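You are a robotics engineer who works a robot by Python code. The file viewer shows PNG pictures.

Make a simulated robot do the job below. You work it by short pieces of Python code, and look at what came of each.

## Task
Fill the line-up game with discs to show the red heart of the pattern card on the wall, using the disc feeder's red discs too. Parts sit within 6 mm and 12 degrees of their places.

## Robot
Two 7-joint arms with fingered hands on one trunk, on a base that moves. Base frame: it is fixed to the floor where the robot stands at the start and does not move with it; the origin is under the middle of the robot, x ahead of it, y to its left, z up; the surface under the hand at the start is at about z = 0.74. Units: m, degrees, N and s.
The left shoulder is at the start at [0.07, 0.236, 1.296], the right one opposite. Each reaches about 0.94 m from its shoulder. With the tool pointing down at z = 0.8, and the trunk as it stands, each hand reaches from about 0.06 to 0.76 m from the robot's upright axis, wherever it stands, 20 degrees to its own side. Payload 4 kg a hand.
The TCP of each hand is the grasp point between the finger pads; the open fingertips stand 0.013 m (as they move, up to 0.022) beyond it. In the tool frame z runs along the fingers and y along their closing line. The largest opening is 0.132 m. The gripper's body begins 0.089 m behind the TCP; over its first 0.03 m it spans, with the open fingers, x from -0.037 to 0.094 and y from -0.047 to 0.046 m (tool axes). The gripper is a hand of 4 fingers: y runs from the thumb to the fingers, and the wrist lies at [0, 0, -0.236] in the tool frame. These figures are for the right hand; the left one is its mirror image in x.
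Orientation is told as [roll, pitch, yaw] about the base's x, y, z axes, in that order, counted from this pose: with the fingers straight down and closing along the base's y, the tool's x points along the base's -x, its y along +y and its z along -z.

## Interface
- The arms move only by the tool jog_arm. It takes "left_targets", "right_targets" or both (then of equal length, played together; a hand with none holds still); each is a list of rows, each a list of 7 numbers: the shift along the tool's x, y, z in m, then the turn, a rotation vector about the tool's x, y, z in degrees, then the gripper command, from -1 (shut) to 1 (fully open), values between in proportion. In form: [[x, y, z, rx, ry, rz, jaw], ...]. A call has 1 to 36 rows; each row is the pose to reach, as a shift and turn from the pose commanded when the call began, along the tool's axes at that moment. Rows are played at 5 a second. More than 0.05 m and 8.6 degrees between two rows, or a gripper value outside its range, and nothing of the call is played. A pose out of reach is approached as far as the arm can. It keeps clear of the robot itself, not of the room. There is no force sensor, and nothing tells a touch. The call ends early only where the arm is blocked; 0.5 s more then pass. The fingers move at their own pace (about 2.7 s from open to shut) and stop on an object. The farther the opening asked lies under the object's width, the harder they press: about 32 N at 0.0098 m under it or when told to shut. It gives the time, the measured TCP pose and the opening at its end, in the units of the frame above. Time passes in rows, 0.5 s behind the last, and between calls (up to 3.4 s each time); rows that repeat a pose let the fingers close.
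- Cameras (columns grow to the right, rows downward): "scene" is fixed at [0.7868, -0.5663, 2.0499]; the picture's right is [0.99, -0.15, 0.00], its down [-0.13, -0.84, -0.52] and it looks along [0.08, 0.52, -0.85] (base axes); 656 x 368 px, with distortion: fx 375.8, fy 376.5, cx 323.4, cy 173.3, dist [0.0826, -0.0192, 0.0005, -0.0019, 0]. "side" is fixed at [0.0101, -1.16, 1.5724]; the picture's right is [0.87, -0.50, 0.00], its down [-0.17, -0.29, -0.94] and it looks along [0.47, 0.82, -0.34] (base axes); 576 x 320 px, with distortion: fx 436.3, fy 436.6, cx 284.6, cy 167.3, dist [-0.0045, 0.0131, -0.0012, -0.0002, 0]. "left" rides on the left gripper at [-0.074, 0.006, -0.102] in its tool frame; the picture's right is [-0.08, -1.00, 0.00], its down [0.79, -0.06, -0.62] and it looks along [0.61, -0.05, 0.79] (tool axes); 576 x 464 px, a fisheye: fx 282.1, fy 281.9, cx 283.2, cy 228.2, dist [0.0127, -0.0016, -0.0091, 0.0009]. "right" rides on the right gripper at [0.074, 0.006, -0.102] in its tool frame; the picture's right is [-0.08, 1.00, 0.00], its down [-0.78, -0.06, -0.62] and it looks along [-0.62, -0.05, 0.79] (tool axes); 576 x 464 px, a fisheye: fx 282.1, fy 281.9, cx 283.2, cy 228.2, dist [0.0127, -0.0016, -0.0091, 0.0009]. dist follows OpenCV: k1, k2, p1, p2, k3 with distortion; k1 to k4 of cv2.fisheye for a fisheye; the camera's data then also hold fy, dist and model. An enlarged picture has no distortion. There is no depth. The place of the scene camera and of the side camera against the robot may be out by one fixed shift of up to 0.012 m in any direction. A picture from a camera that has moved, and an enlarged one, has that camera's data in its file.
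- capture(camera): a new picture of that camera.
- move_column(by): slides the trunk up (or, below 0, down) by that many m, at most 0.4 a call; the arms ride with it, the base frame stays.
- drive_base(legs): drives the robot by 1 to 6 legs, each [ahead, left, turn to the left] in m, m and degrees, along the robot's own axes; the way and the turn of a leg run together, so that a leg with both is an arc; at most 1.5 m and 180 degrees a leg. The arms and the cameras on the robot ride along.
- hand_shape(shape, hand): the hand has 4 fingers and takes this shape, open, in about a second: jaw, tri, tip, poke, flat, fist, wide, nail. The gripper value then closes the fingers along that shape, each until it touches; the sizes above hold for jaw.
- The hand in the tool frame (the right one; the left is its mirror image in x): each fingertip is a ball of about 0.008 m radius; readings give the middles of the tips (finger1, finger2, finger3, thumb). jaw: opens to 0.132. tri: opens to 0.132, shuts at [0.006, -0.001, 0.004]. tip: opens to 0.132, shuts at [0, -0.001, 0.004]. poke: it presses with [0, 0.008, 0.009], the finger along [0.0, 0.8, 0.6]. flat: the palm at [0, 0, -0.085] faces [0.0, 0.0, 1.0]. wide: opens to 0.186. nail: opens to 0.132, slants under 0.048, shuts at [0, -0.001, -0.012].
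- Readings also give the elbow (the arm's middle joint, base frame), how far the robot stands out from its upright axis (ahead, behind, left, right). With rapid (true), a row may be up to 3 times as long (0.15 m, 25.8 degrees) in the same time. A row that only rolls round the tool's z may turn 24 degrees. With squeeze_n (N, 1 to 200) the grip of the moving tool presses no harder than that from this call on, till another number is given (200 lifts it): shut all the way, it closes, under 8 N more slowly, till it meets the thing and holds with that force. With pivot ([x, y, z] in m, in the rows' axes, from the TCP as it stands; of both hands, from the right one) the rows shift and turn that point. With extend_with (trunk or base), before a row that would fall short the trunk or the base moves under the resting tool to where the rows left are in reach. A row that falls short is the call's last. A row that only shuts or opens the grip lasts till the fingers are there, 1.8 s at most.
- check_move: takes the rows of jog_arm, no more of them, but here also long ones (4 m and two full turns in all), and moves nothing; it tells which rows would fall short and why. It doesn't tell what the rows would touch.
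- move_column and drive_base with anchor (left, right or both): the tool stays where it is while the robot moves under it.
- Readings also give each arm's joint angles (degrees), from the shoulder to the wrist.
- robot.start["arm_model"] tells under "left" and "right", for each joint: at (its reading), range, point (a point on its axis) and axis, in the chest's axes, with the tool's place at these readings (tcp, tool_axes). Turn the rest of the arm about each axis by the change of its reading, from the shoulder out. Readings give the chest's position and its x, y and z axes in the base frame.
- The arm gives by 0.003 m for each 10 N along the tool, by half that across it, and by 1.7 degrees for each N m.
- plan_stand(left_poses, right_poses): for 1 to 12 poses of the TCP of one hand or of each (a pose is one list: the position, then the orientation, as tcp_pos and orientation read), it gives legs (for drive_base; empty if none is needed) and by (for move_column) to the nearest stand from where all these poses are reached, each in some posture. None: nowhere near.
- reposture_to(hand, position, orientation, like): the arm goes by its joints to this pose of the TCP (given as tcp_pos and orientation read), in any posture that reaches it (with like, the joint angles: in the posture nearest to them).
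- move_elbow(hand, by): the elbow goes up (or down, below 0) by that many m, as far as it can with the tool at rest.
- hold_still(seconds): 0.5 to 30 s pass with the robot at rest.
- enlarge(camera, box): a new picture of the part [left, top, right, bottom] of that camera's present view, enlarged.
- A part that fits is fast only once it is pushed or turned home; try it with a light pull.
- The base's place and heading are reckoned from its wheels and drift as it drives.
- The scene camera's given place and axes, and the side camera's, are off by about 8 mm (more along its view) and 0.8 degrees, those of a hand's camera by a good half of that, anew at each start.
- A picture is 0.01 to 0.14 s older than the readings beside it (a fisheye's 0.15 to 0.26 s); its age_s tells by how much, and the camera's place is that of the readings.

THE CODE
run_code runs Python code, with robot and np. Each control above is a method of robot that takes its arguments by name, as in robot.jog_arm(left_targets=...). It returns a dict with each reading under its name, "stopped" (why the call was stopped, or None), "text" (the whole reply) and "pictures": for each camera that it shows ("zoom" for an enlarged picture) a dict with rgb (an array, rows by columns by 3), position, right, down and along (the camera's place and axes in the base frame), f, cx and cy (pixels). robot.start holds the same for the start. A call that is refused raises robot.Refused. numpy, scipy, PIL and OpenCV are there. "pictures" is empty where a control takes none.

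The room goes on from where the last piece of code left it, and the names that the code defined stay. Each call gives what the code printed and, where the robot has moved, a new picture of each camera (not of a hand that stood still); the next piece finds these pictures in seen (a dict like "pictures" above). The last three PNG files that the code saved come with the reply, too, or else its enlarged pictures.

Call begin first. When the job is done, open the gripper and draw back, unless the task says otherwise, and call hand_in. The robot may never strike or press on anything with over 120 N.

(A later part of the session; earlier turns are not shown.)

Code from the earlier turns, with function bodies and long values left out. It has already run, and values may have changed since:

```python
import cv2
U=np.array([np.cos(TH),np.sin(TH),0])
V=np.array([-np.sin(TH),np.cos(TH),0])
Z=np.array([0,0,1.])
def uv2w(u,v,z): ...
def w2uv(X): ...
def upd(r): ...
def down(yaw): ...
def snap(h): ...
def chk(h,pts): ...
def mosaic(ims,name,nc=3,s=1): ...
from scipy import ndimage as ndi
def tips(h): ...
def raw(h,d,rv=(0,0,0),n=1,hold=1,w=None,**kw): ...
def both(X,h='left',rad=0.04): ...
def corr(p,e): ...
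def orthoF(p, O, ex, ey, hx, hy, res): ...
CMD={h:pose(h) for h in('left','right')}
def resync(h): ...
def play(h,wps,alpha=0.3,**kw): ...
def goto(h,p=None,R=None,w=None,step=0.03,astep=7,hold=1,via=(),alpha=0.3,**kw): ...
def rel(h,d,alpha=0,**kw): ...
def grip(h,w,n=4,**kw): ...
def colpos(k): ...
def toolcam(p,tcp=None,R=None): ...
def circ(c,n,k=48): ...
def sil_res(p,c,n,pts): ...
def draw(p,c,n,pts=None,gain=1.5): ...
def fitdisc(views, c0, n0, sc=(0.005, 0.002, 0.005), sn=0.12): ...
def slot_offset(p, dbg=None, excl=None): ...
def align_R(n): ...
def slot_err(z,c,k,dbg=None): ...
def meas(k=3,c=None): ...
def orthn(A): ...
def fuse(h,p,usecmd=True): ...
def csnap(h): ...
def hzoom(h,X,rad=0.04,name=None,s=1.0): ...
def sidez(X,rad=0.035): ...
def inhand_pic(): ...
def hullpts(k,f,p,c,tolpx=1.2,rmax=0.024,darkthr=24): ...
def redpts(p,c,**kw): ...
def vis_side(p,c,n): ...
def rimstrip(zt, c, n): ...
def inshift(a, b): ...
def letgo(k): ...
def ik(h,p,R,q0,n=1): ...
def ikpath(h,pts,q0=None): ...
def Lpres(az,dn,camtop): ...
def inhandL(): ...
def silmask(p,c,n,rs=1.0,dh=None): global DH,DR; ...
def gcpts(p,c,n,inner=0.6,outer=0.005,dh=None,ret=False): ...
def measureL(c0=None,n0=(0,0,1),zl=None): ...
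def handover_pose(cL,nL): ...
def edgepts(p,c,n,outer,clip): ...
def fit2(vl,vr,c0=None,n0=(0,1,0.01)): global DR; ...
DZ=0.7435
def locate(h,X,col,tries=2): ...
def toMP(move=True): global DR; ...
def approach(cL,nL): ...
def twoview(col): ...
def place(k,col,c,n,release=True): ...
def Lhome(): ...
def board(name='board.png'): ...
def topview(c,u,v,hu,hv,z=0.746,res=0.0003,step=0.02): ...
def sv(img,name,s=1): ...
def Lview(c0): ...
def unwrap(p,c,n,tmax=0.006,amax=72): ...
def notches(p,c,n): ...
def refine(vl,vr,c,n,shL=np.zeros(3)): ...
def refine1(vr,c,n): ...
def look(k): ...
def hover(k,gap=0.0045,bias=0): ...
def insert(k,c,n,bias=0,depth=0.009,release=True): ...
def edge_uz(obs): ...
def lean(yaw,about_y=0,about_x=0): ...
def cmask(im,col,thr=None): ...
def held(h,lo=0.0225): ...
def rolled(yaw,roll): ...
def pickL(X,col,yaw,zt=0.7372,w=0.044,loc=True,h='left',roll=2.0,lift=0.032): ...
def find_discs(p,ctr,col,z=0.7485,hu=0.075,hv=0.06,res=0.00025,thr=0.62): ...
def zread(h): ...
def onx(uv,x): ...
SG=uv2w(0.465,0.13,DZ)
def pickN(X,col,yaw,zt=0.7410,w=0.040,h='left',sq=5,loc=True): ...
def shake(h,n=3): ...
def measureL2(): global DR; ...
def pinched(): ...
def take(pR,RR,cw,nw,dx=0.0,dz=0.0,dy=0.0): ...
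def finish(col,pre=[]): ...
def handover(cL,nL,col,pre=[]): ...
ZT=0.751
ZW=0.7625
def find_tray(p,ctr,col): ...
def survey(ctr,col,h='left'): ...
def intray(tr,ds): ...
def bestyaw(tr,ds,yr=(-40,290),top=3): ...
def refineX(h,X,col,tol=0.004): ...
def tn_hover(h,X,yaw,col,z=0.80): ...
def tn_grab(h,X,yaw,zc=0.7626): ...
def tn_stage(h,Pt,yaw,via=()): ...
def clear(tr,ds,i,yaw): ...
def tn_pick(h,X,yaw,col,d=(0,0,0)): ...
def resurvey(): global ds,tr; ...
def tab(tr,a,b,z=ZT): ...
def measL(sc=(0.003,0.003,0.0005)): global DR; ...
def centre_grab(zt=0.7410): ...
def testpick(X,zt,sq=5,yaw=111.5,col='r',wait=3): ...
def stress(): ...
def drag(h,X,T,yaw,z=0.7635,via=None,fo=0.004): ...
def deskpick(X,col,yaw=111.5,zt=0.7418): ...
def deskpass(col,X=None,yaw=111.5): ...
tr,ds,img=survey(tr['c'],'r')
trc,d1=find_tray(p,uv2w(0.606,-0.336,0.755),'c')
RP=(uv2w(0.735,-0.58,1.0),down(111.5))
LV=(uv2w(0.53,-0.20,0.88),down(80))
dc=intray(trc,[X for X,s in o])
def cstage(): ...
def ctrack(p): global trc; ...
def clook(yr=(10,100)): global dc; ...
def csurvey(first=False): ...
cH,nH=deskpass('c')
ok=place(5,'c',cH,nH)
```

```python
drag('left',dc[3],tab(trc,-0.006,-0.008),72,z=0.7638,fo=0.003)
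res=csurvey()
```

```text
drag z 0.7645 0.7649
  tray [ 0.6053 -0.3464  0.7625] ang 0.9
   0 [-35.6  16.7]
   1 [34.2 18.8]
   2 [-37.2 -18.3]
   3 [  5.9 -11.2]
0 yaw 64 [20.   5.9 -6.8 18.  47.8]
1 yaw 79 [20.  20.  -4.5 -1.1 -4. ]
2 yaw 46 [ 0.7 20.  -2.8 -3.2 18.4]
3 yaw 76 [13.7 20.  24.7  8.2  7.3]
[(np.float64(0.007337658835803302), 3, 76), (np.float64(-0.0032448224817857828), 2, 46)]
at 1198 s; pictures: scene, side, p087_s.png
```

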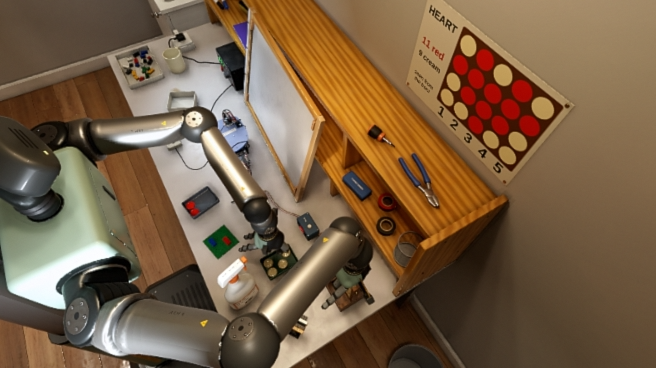

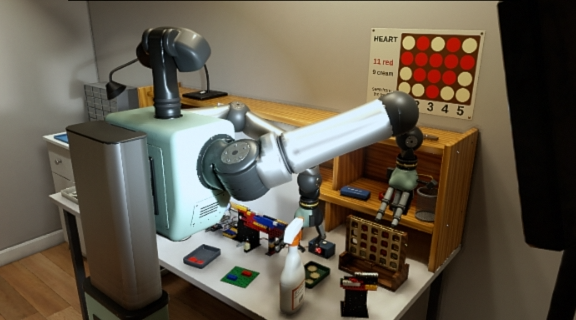

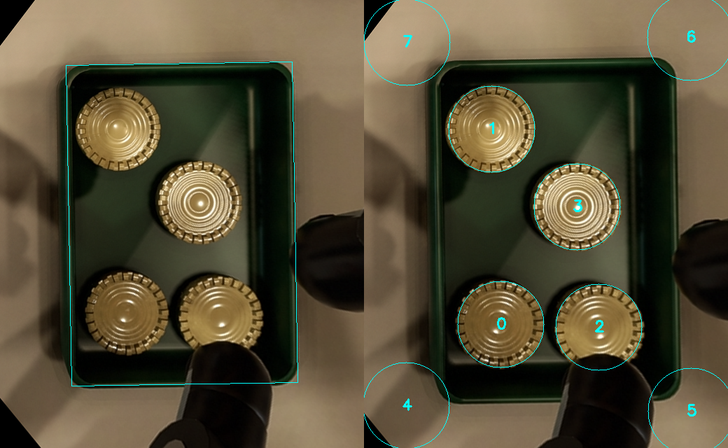

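```python
print(np.round(clear(trc,dc,3,70)*1000,1))
tn_pick('left',dc[3],70,'c')
cstage()
cH,nH=deskpass('c')
ok=place(1,'c',cH,nH)
if ok: csurvey(True)
```

```text
[14.2 20.  23.   7.1  5. ]
  refine [1.2 1.4] score 0.75
  refine [-1.2  0.7] score 0.81
  z 0.7693 0.7636 0.7638 w 0.0115 0.0115 [[-0.0234, 0.0829, 0.0017], [-0.0006, 0.0154, 0.006], [0.0228, 0.0822, 0.0011], [0.0002, -0.0159, 0.0041]]
  w 0.0115  w 0.0115  w 0.0115  disc at [0.4657 0.128  0.7435] d 0.0321 0.0331 sol 1.00
  disc at [0.4652 0.1278 0.7435] d 0.0324 0.0336 sol 1.00
  pre [-1.1 -1.2 -2.9] res 0.07
  pre [-0.5 -1.1 -3.2] res 0.07
  z 0.7414 0.0235 0.0235
  stress 0.0235 0.0235
  L disc [-0.0003 -0.0018 -0.002 ] [-0.0147 -0.0143  0.9998] res 0.05 332
  w 0.0235  w 0.0235  w 0.0235  R width 0.0042 L 0.0239
  pinched? (array([ 0.002 , -0.0005,  0.013 ]), array([-0.013 ,  0.9995, -0.0304]), 94)
R disc [-0.0002 -0.0021  0.0145] [0.0048 0.9927 0.1207] cost 23.4 Lshift [ 2.6  1.4 -1.7] res [0.11, 0.11]
  notch fit (array([-0.0002, -0.0021,  0.0145]), array([-0.0027,  0.9925,  0.1224]), 108)
  hover [ 0.9  0.2 10.1] 116  hover [0.2 0.1 7.4] 120  hover [-0.3 -0.2  4.1] 113 tilt [-0.1 -0.2]
  depth -0.0015 err [-0.5  0.5  1.1] lag -0.4 shift [0.   0.   0.99] tilt [-0.1 -0.2] 111
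  depth 0.0035 err [-0.1  0.2 -4.7] lag -1.2 shift [0.   0.   0.98] tilt [-0.1 -0.2] 105
  depth 0.0090 err [-0.2  0.3 -8.9] lag 0.1 shift [0.   0.   0.97] tilt [-0.1 -0.2] 115
True {1: 'cc', 2: 'crrr', 3: 'rrr', 4: 'crrr', 5: 'cc'}
  tray [ 0.605  -0.3461  0.7625] ang 0.9
   0 [-35.4  16.9]
   1 [34.2 18.8]
   2 [-36.7 -18.3]
0 yaw 64 [20.   6.  -6.7 18.2 47.7]
1 yaw 79 [20.  20.  -4.5 -1.1 -4. ]
2 yaw 46 [ 0.8 20.  -2.3 -3.3 18.4]
[(np.float64(-0.0032638318018345693), 2, 46), (np.float64(-0.004505073330464449), 1, 79)]
at 1275 s; pictures: scene, left, side, p089_a.png, p090_ins.png, p091_s.png
```

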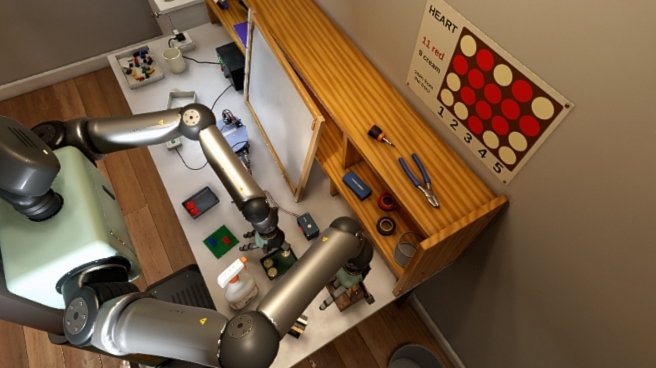

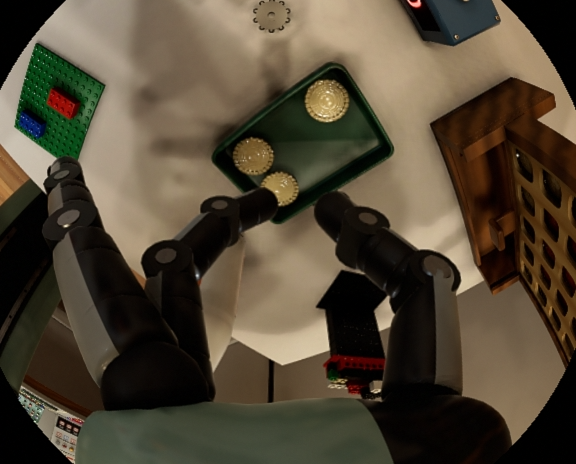

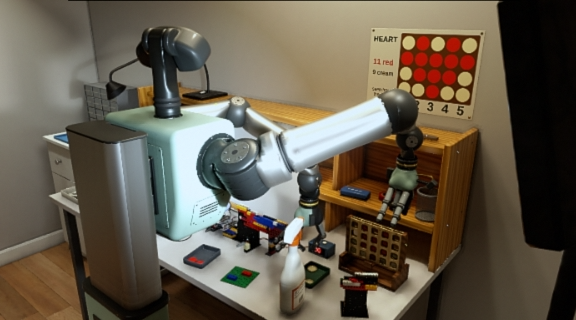

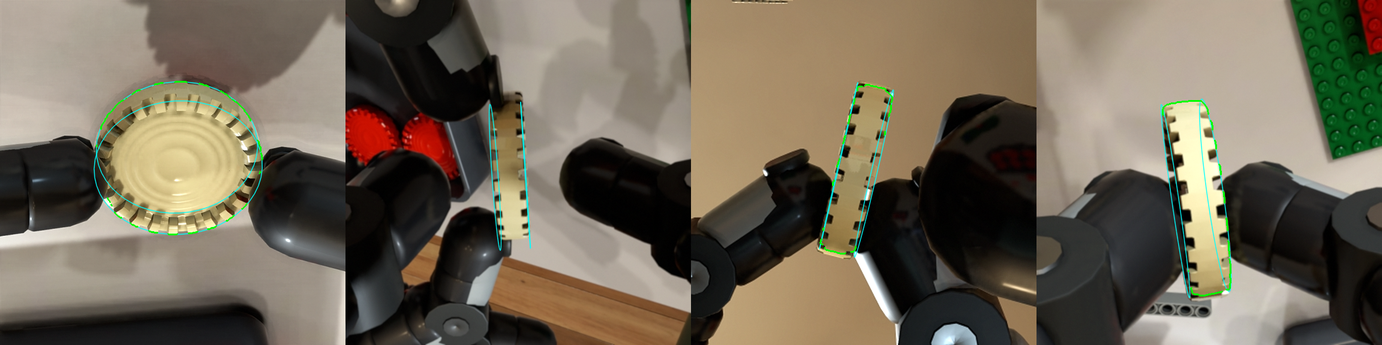

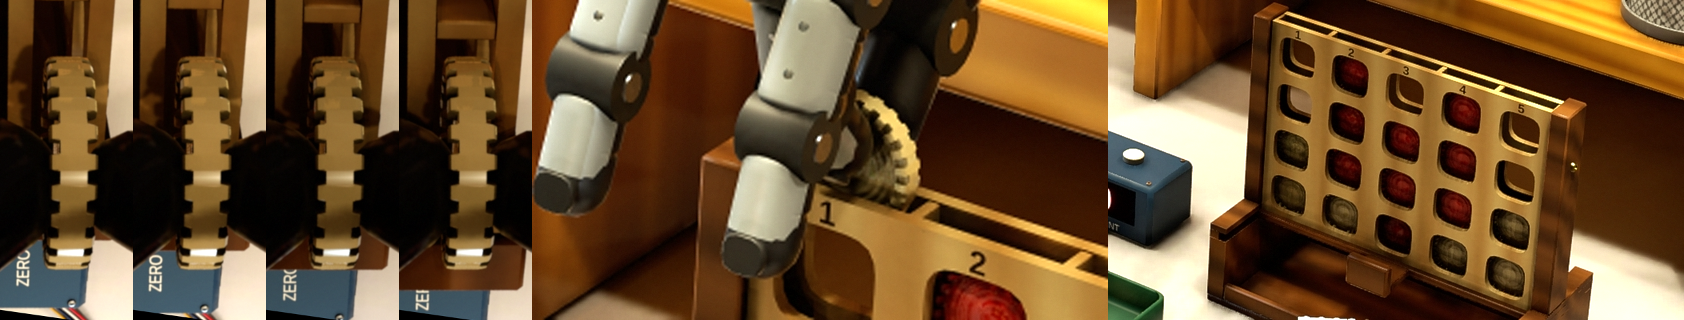

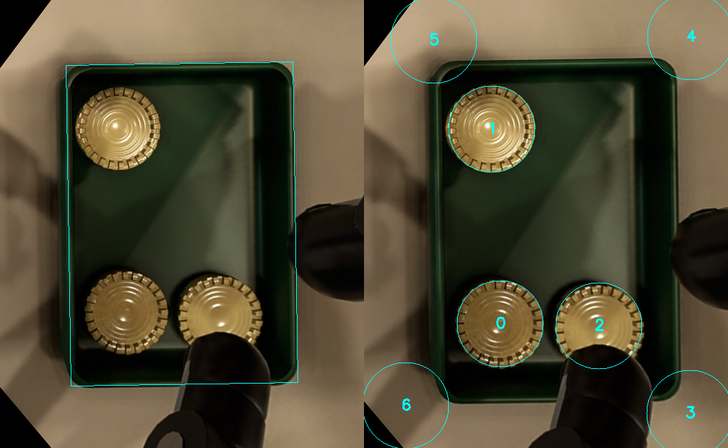

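```python
drag('left',dc[1]-trc['b']*0.003-trc['a']*0.002,tab(trc,-0.001,-0.009),75,z=0.7638,fo=0.0)
res=csurvey()
```

```text
drag z 0.7643 0.7637
  tray [ 0.6038 -0.3486  0.7625] ang 0.9
   0 [-36.1  17. ]
   1 [ 8.6 -0.3]
   2 [-37.2 -18.3]
0 yaw 64 [20.   5.9 -7.2 17.5 48.4]
1 yaw 82 [12.1 20.  15.5 20.4  9. ]
2 yaw 46 [ 0.7 20.  -2.8 -3.2 18.4]
[(np.float64(0.009024941339588938), 1, 82), (np.float64(-0.003239997293054856), 2, 46)]
at 1285 s; pictures: scene, side, p092_s.png
```

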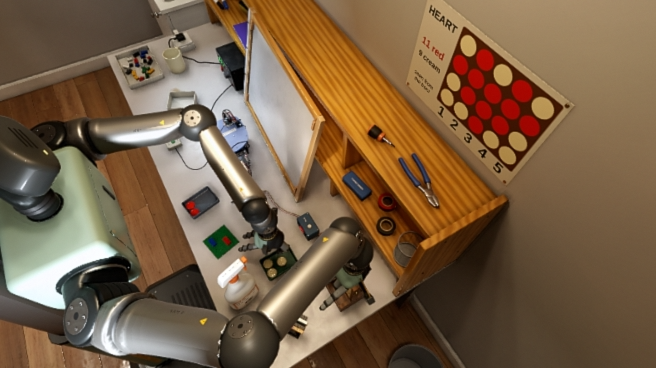

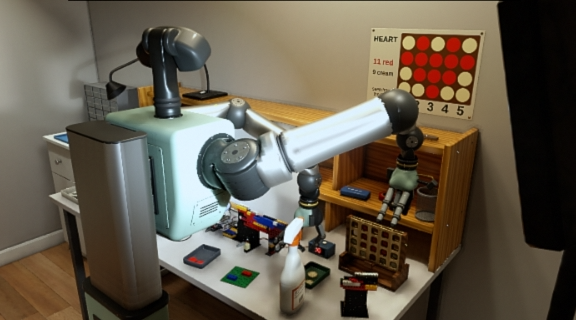

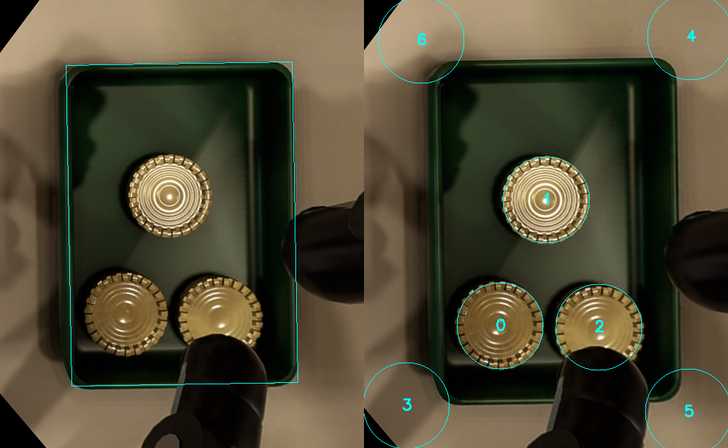

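```python
print(np.round(clear(trc,dc,1,70)*1000,1))
tn_pick('left',dc[1],70,'c')
cstage()
cH,nH=deskpass('c')
ok=place(3,'c',cH,nH)
if ok:
    Lhome(); upd(robot.hand_shape(shape='tip',hand='left')); goto('left',w=0.016,hold=2)
    tr,ds,img=survey(tr['c'],'r'); ds=intray(tr,ds); sv(img[:,img.shape[1]//2:],'s.png')
```

```text
[12.6 20.  12.  18.1  2.4]
  refine [-0.3  1.1] score 0.81
  refine [-0.8  0.9] score 0.82
  z 0.7702 0.7634 0.7634 w 0.0126 0.0126 [[-0.0223, 0.0817, 0.0017], [0.0004, 0.0137, 0.005], [0.0237, 0.0811, 0.002], [-0.0001, -0.0161, 0.0044]]
  w 0.0126  w 0.0126  w 0.0126  disc at [0.4639 0.1288 0.7435] d 0.0324 0.0333 sol 1.00
  disc at [0.4646 0.1291 0.7435] d 0.0321 0.0333 sol 1.00
  pre [ 0.2  0.1 -3.1] res 0.07
  z 0.7411 0.0235 0.0226
  stress 0.0226 0.023
  L disc [-0.0005 -0.0019 -0.0018] [-0.0154  0.0147  0.9998] res 0.05 339
  w 0.023  w 0.0226  w 0.0226  R width 0.0025 L 0.0226
  pinched? (array([0.002 , 0.0002, 0.013 ]), array([ 0.0145,  0.9995, -0.0269]), 97)
R disc [ 0.0004 -0.0004  0.0142] [0.0085 0.9991 0.0409] cost 15.7 Lshift [-0.5  1.9 -2.8] res [0.1, 0.07]
  notch fit (array([ 0.0004, -0.0005,  0.0142]), array([0.0089, 0.999 , 0.0443]), 116)
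  hover [ 0.5 -0.3  9.9] 111  hover [ 0.3 -0.4  7.3] 108  hover [-0.   0.   4.3] 111 tilt [0. 0.]
  depth -0.0015 err [-0.5  0.1  1.1] lag -0.4 shift [0. 0. 1.] tilt [ 0.  -0.1] 116
  depth 0.0035 err [ 0.6  0.3 -4.1] lag -0.6 shift [0.   0.   0.99] tilt [ 0.1 -0.1] 122
  depth 0.0090 err [-0.5  0.  -9.4] lag -0.4 shift [0.   0.   0.99] tilt [-0.  -0.1] 120
True {1: 'cc', 2: 'crrr', 3: 'rrrc', 4: 'crrr', 5: 'cc'}
tray [0.4501 0.0184 0.7625] ang 12.4 size 0.1155 0.0811
   0 a,b -38.7 -18.2 score 0.90
   1 a,b -34.8 16.7 score 0.87
   2 a,b 53.9 -64.2 score 0.61
at 1361 s; pictures: scene, right, left, side, p094_a.png, p095_ins.png, p096_s.png
```

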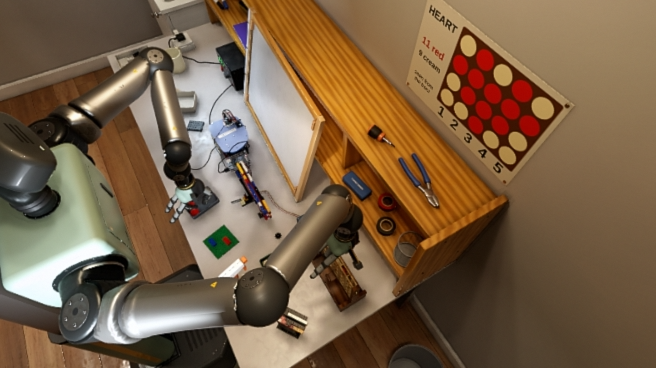

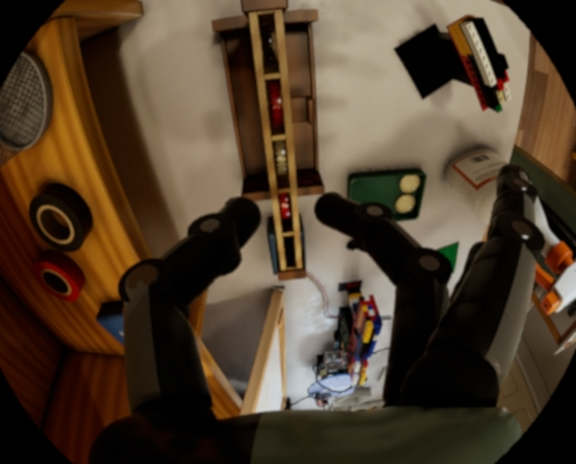

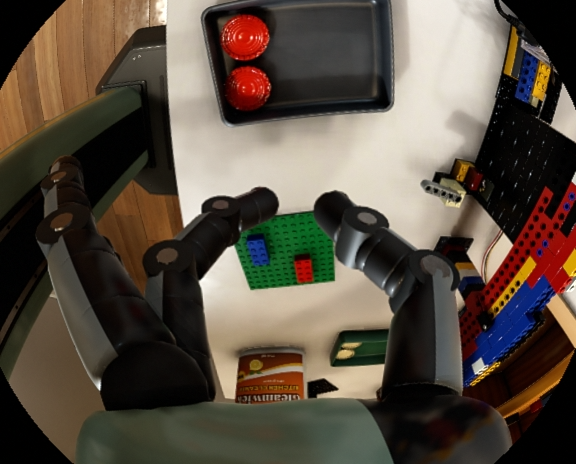

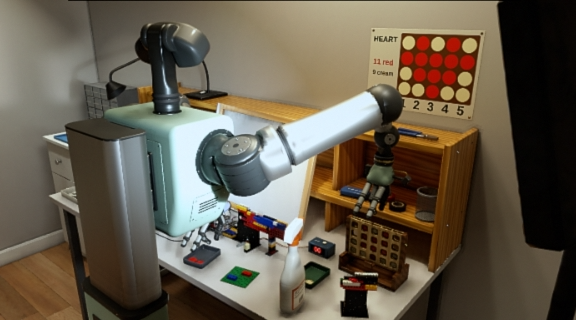

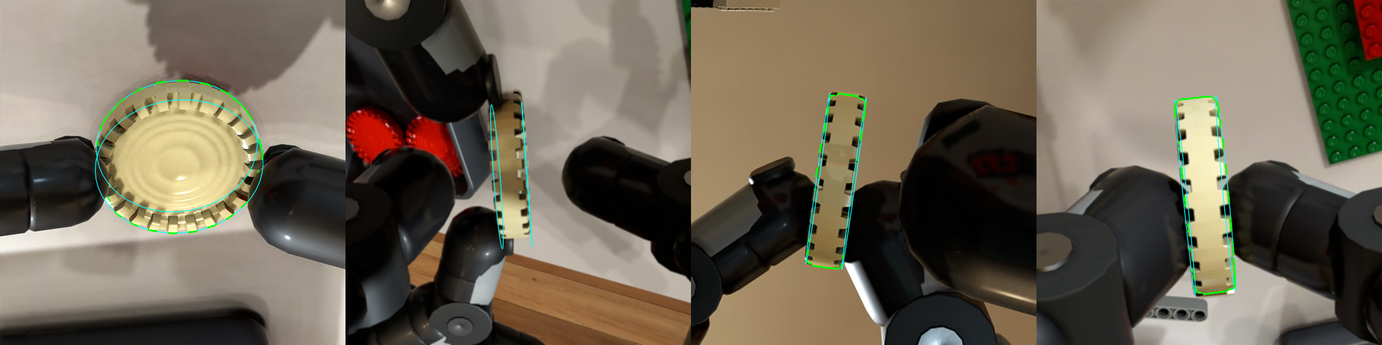

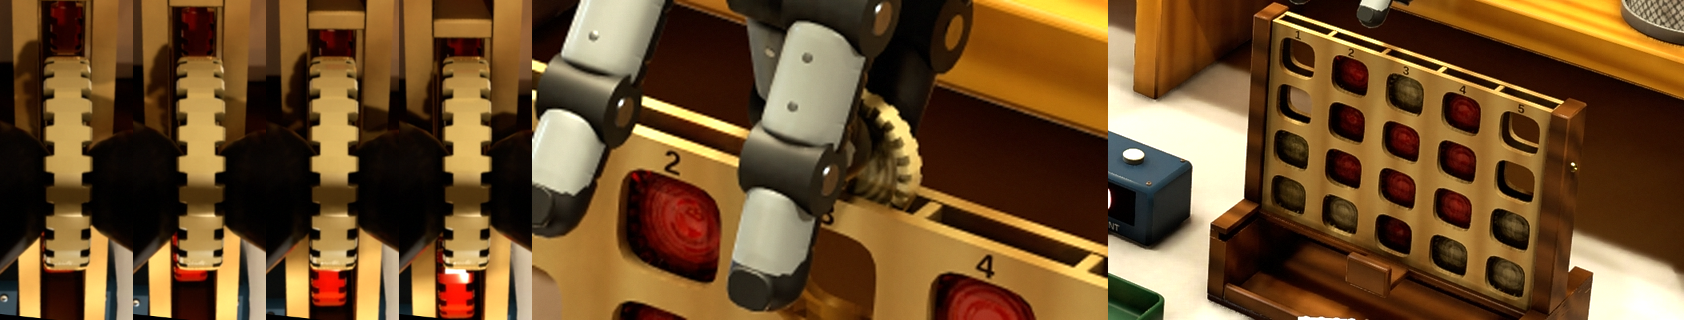

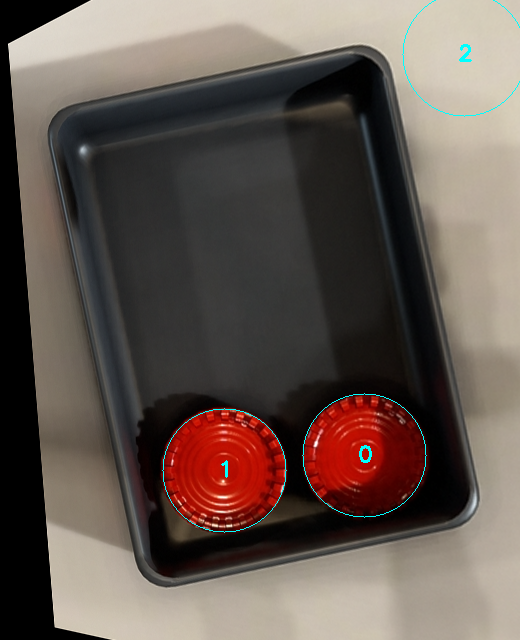

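```python
drag('left',ds[0]+tr['b']*0.0025+tr['a']*0.002,tab(tr,0.016,-0.002),48,z=0.7635,fo=0.0,via=tab(tr,-0.008,-0.014))
tr,ds,img=survey(tr['c'],'r'); ds=intray(tr,ds); sv(img[:,img.shape[1]//2:],'s.png'); res=bestyaw(tr,ds,yr=(60,170),top=2); print(res[:3])
```

```text
SHORT left [ 0.0112 -0.0046  0.043 ] [ -0.2559   0.3402 -16.0991]
time_s: 1363.4
left_tcp_pos: [0.4016, 0.144, 0.843]
left_orientation: [0.3, 0.3, 64.1]
left_width: 0.0043
left_shape: tip
left_fingertips: [[-0.0231, 0.1015, -0.0108], [-0.0002, 0.0102, 0.0049], [0.0235, 0.1025, -0.0121], [0.0001, -0.0108, 0.0044]]
left_joint angles: [80.2, 43.2, -104.9, 144.4, -82.9, -21.5, -37.0]
left_elbow: [0.3589, 0.4176, 1.1956]
left hand out of reach, approached as far as the arm can: row 8 (row 8: joint 4, 5 at its end (1 is at the shoulder); short by 0.004 m and 3.0 degrees)
right_tcp_pos: [0.8835, -0.1836, 0.9816]
right_orientation: [3.0, -0.4, 111.2]
right_width: 0.0239
right_shape: tip
right_fingertips: [[0.0227, 0.1034, -0.0123], [-0.0001, 0.0196, 0.0048], [-0.023, 0.1034, -0.0122], [0.0002, -0.0222, 0.0038]]
right_joint angles: [116.0, 33.8, -129.4, 80.0, -71.8, 27.4, -47.0]
right_elbow: [0.6907, -0.3757, 1.3653]
left joints allow a turn about the tool's z of: [130.0, -210.0]
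trunk travel left (down, up): [-0.731, 0.209]
robot x, y, heading: [0.2094, -0.1257, 21.9]
stands out: [0.671, 0.288, 0.524, 0.494]
chest position: [0.2159, -0.126, 1.2501]
chest axes: [[0.9279, 0.3727, -0.0035], [-0.3727, 0.9279, 0.0005], [0.0034, 0.0009, 1.0]]
Traceback (most recent call last):
  File "code125", line 1, in <module>
    drag('left',ds[0]+tr['b']*0.0025+tr['a']*0.002,tab(tr,0.016,-0.002),48,z=0.7635,fo=0.0,via=tab(tr,-0.008,-0.014))
    ~~~~^^^^^^^^^^^^^^^^^^^^^^^^^^^^^^^^^^^^^^^^^^^^^^^^^^^^^^^^^^^^^^^^^^^^^^^^^^^^^^^^^^^^^^^^^^^^^^^^^^^^^^^^^^^^^
  File "code111", line 3, in drag
    goto(h,P0+Z*0.80,R,w=0.004,hold=2,via=[(P0+Z*max(0.83,CMD[h][0][2]),R)])
    ~~~~^^^^^^^^^^^^^^^^^^^^^^^^^^^^^^^^^^^^^^^^^^^^^^^^^^^^^^^^^^^^^^^^^^^^
  File "code29", line 20, in goto
    return play(h,wps+[wps[-1]]*hold,alpha,**kw)
  File "code29", line 10, in play
    print('SHORT',h,q-pc,np.degrees(dr)); print(r['text']); resync(h); raise Short()
                                                                       ^^^^^^^^^^^^^
Short
at 1363 s; pictures: scene, left, side
```

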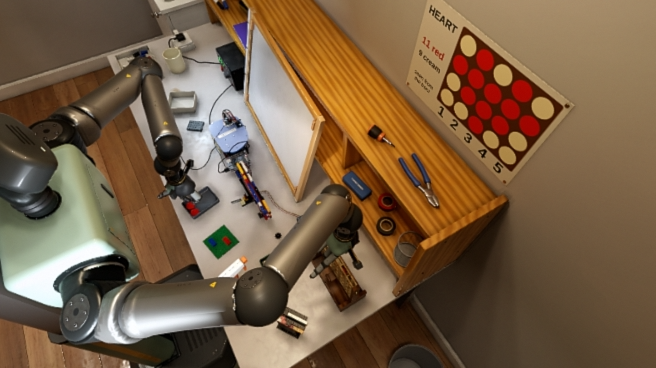

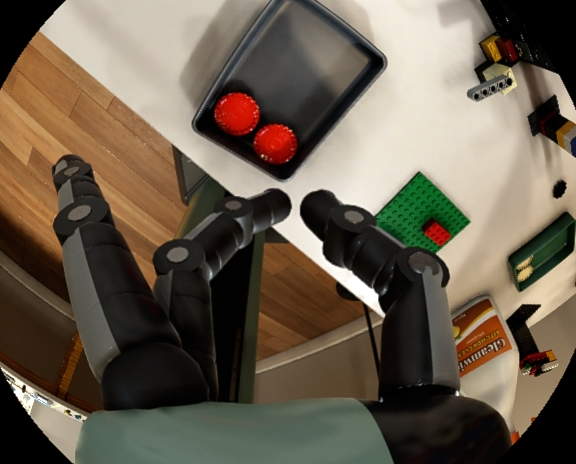

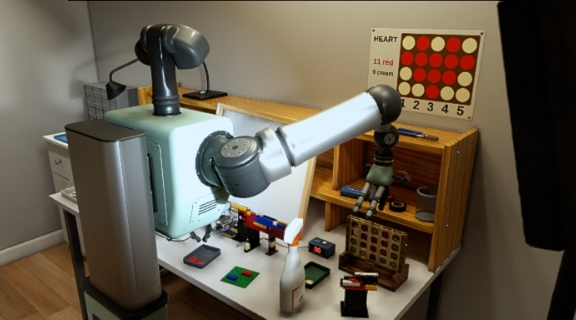

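```python
P0=ds[0]+tr['b']*0.0025+tr['a']*0.002
for yaw in (48,60):
    print(chk('left',[(tab(tr,-0.01,-0.01,0.80),down(64)),(np.r_[P0[:2],0.785],down(yaw)),(np.r_[P0[:2],0.7635],down(yaw)),(tab(tr,0.016,-0.002,0.7635),down(yaw))])[:400])
```

```text
every row is in reach
left fingertips at the last pose, as now bent (base frame): [[0.368, 0.273, 0.775], [0.42, 0.194, 0.759], [0.335, 0.24, 0.776], [0.435, 0.18, 0.76]]
every row is in reach
left fingertips at the last pose, as now bent (base frame): [[0.351, 0.258, 0.775], [0.418, 0.193, 0.759], [0.326, 0.22, 0.776], [0.436, 0.182, 0.76]]
at 1363 s; pictures: scene, side
```

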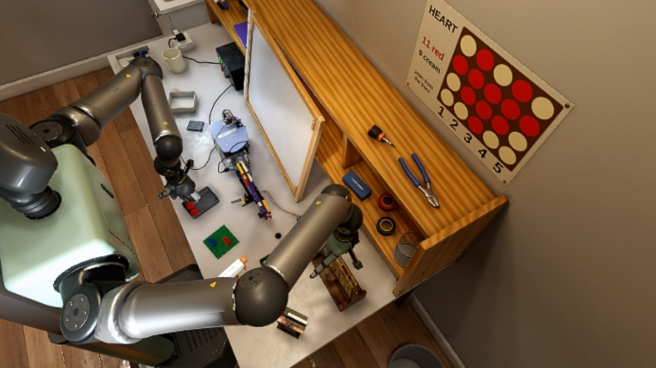

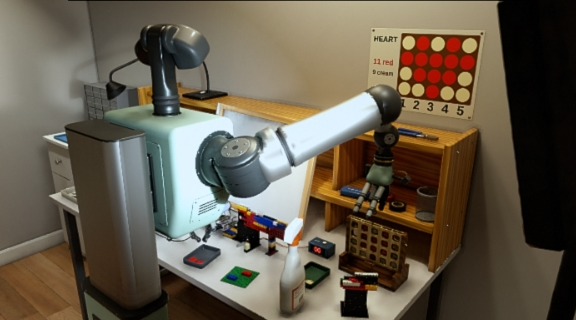

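```python
def drag2(h,X,T,R,z=0.7635,via=None,pre=()):
    P0=np.r_[X[:2],0]
    goto(h,P0+Z*0.785,R,w=0.004,hold=2,via=list(pre))
    goto(h,P0+Z*0.771,R,step=0.008,hold=1); goto(h,P0+Z*z,R,step=0.003,hold=1,alpha=0); z0=zread(h)
    im=hzoom(h,np.r_[X[:2],ZT],0.04)['rgb']
    vv=[] if via is None else [(np.r_[via[:2],z],R)]
    goto(h,np.r_[T[:2],z],R,via=vv,step=0.004,hold=1,alpha=0); print('  drag z %.4f %.4f'%(z0,zread(h)))
    mosaic([im,hzoom(h,np.r_[T[:2],ZT],0.04)['rgb']],'b.png',2,0.6)
    rel(h,Z*0.035,step=0.012); goto(h,w=0.016)
drag2('left',P0,tab(tr,0.016,-0.002),down(50),via=tab(tr,-0.008,-0.014),pre=[(tab(tr,-0.01,-0.01,0.80),down(64))])
tr,ds,img=survey(tr['c'],'r'); ds=intray(tr,ds); sv(img[:,img.shape[1]//2:],'s.png'); res=bestyaw(tr,ds,yr=(60,170),top=2); print(res[:3])
```

```text
drag z 0.7646 0.7636
tray [0.46   0.0217 0.7625] ang 12.5 size 0.1145 0.0805
   0 a,b -34.4 16.5 score 0.92
   1 a,b -17.6 -13.9 score 0.89
   2 a,b 54.4 -64.7 score 0.56
0 yaw 78 [20.   0.3 -6.2 19.6 47.1]
0 yaw 168 [16.  20.  -6.7  1.5 19.6]
1 yaw 141 [17.1 20.   5.1 17.5 30.8]
1 yaw 108 [ 5.5 20.   5.   9.8 25.6]
[(np.float64(0.005126355218103191), 1, 141), (np.float64(0.005028256690535606), 1, 108), (np.float64(-0.006180500356834619), 0, 78)]
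at 1376 s; pictures: scene, left, side, p097_b.png, p098_s.png
```

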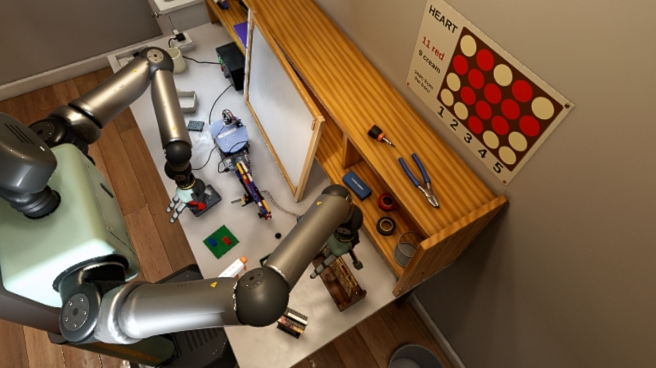

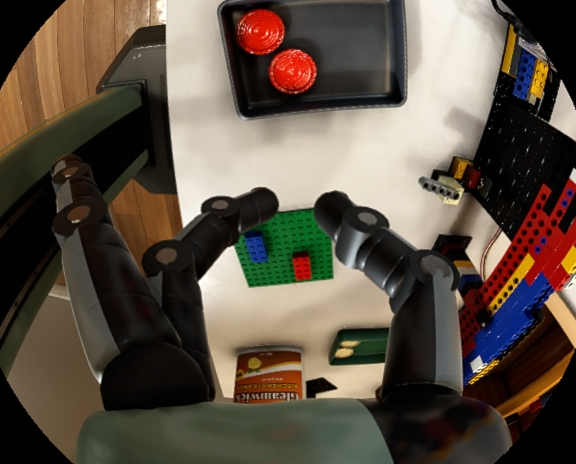

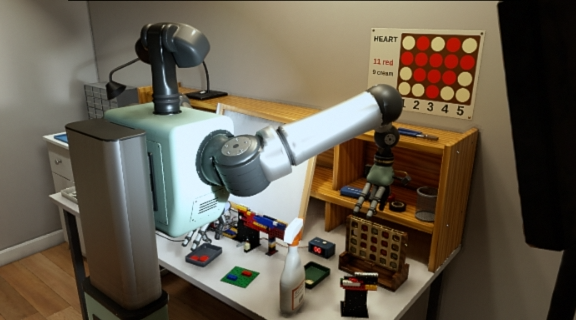

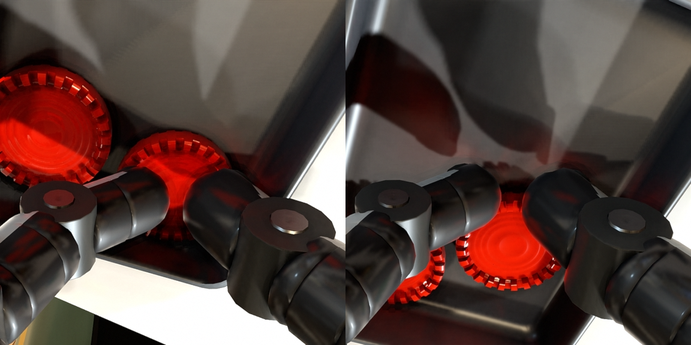

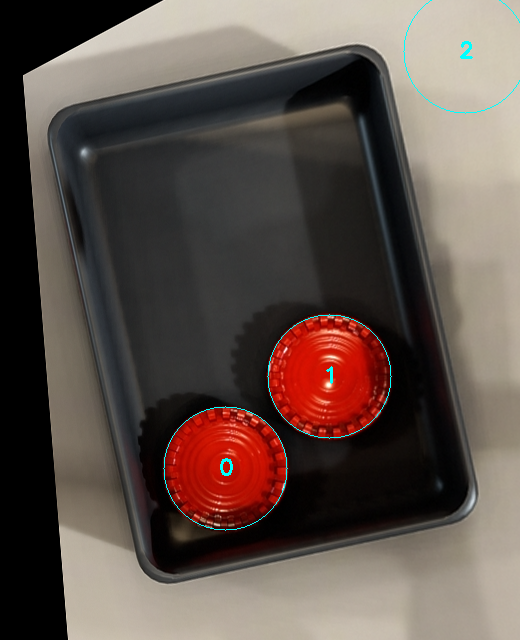

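```python
print(np.round(clear(tr,ds,1,135)*1000,1))
tn_pick('left',ds[1],135,'r')
tn_stage('left',SG,111.5)
cH,nH=deskpass('r')
ok=place(5,'r',cH,nH)
if ok: resurvey()
```

```text
[15.  20.   4.6 16.2 31.5]
  refine [-1.5  0.6] score 0.82
  refine [-1.  0.] score 0.77
  z 0.7701 0.7630 0.7630 w 0.014 0.0139 [[-0.023, 0.0855, -0.0006], [0.001, 0.015, 0.0053], [0.0238, 0.0813, 0.0008], [0.0005, -0.0155, 0.0037]]
  w 0.0139  w 0.0139  w 0.0Traceback (most recent call last):
  File "code128", line 3, in <module>
    tn_stage('left',SG,111.5)
    ~~~~~~~~^^^^^^^^^^^^^^^^^
  File "code98", line 4, in tn_stage
    goto(h,np.r_[Pt[:2],0.797]+off,R,step=0.02,astep=6,via=via); held(h,0.008)
                                                                 ~~~~^^^^^^^^^
  File "code77", line 3, in held
    if w<lo: raise Exception('disc lost')
             ^^^^^^^^^^^^^^^^^^^^^^^^^^^^
Exception: disc lost
at 1388 s; pictures: scene, left, side, p099_b.png
```

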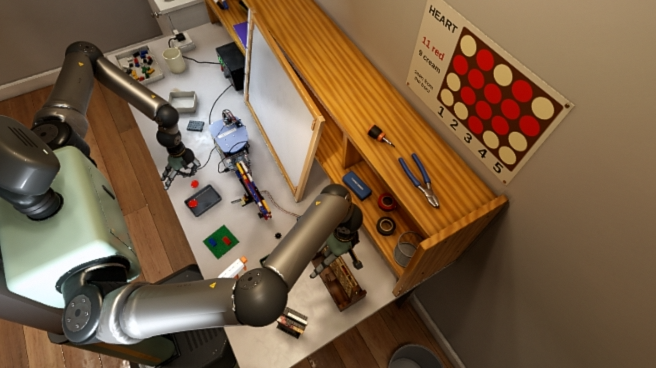

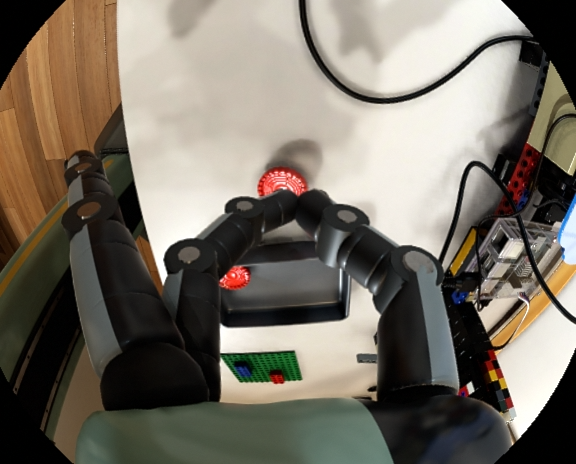

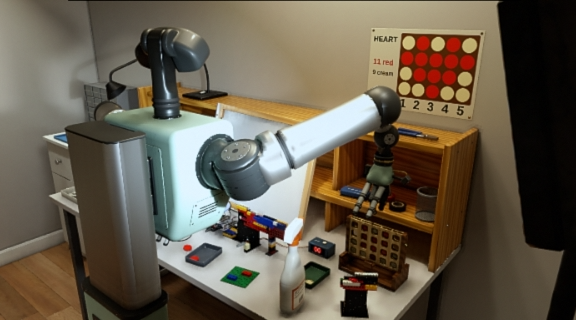

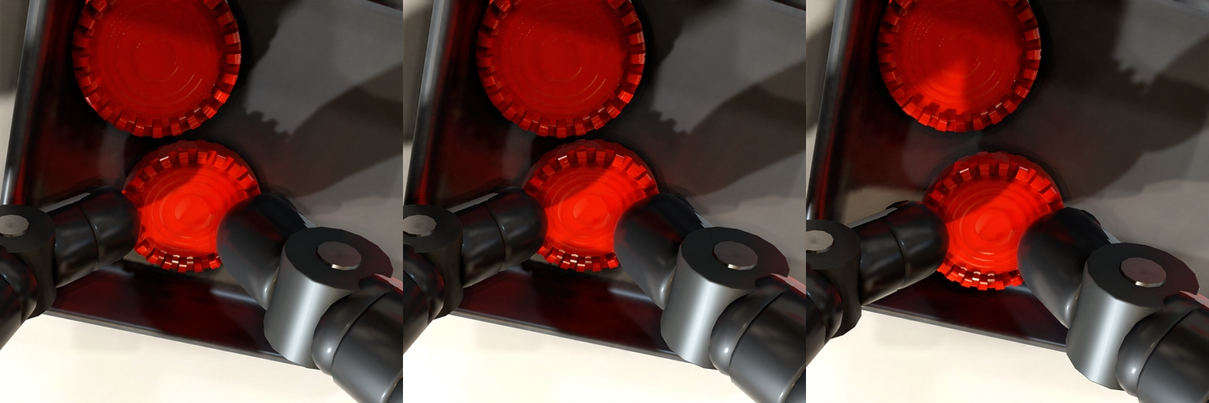

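```python
goto('left',uv2w(0.455,0.09,0.81),w=0.04,hold=4)
upd(robot.hand_shape(shape='nail',hand='left')); goto('left',w=0.04,hold=3)
X=locate('left',uv2w(0.45,0.105,DZ),'r'); print((X-tr['c'])@tr['b'])
sv(hzoom('left',X,0.05)['rgb'],'a.png')
```

```text
disc at [0.4572 0.1112 0.7435] d 0.0315 0.0321 sol 1.00
0.08796876901167144
at 1395 s; pictures: scene, left, side, p100_a.png
```

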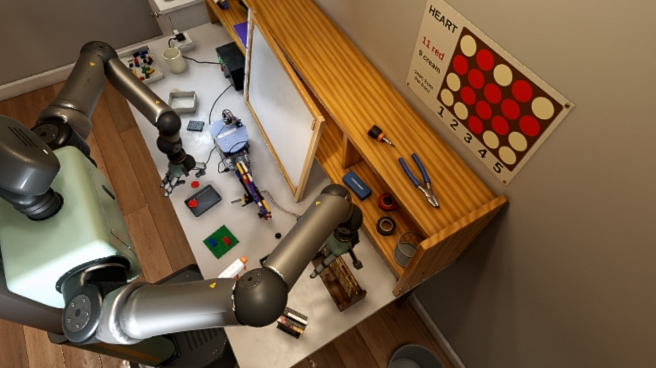

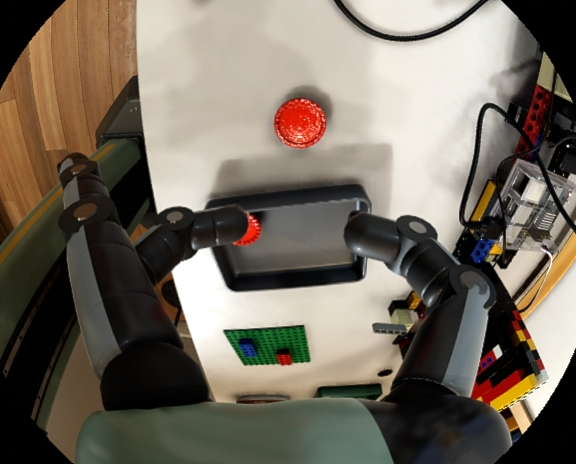

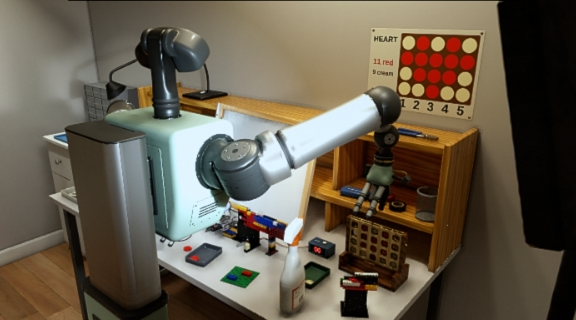

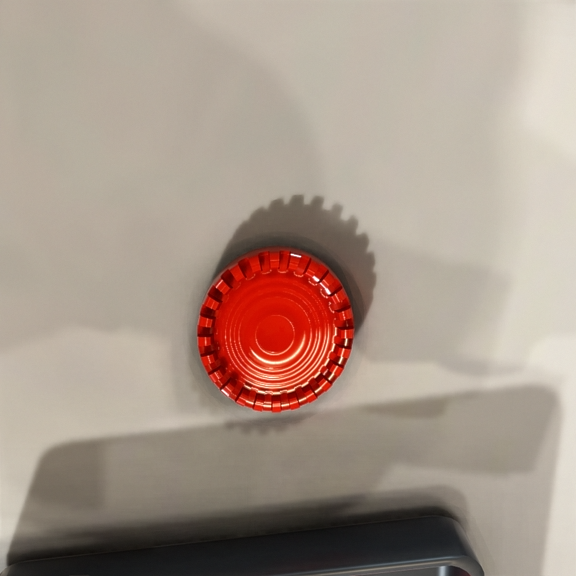

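```python
deskpick(X,'r',113)
cL,nL,im=measureL2(); cH,nH=handover(cL,nL,'r',[im])
ok=place(5,'r',cH,nH)
if ok: resurvey()
```

```text
disc at [0.4565 0.1122 0.7435] d 0.0321 0.0326 sol 1.00
  disc at [0.4577 0.1127 0.7435] d 0.0312 0.0342 sol 1.00
  pre [-0.4 -0.1 -2.4] res 0.05
  pre [ 0.2 -0.3 -2. ] res 0.05
  pre [ 0.  -0.8 -0.9] res 0.06
  z 0.7430 0.0246 0.0246
  stress 0.0246 0.0246
  L disc [-0.0006 -0.0017 -0.0021] [-0.0171 -0.0151  0.9997] res 0.05 301
  w 0.0246  w 0.0245  w 0.0245  R width 0.0027 L 0.0243
  pinched? (array([0.002 , 0.0004, 0.013 ]), array([0.0013, 1.    , 0.0052]), 100)
R disc [ 0.0001 -0.0004  0.0138] [-0.0006  0.9983  0.0589] cost 10.7 Lshift [-0.5 -0.1 -1.6] res [0.08, 0.04]
  notch fit (array([ 0.0001, -0.0005,  0.0138]), array([-0.0038,  0.9979,  0.065 ]), 109)
  hover [-0.  -0.7 10.6] 121  hover [ 0.2 -0.3  7.2] 116  hover [-0.   0.1  4.5] 119 tilt [-0.1 -0.2]
  depth -0.0015 err [-0.3  0.2  1.4] lag -0.1 shift [0.   0.   0.98] tilt [-0.1 -0.3] 117
  depth 0.0035 err [-0.4  0.6 -3.4] lag 0.1 shift [0.   0.   0.95] tilt [-0.1 -0.2] 93
  depth 0.0090 err [-0.4  0.7 -8.9] lag 0.1 shift [0.   0.   0.91] tilt [-0.1 -0.2] 116
True {1: 'cc', 2: 'crrr', 3: 'rrrc', 4: 'crrr', 5: 'ccr'}
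tray [0.4598 0.0211 0.7625] ang 12.7 size 0.1151 0.0809
   0 a,b -34.6 16.6 score 0.86
   1 a,b 46.3 -64.9 score 0.62
0 yaw 260 [20.  20.  23.6  0.4  0.5]
0 yaw 188 [20.  20.  -0.8 -1.2 19.3]
[(np.float64(0.00037330293646547705), 0, 260), (np.float64(-0.0012475330265573556), 0, 188)]
at 1451 s; pictures: scene, right, left, side, p101_a.png, p102_ins.png, p103_s.png
```

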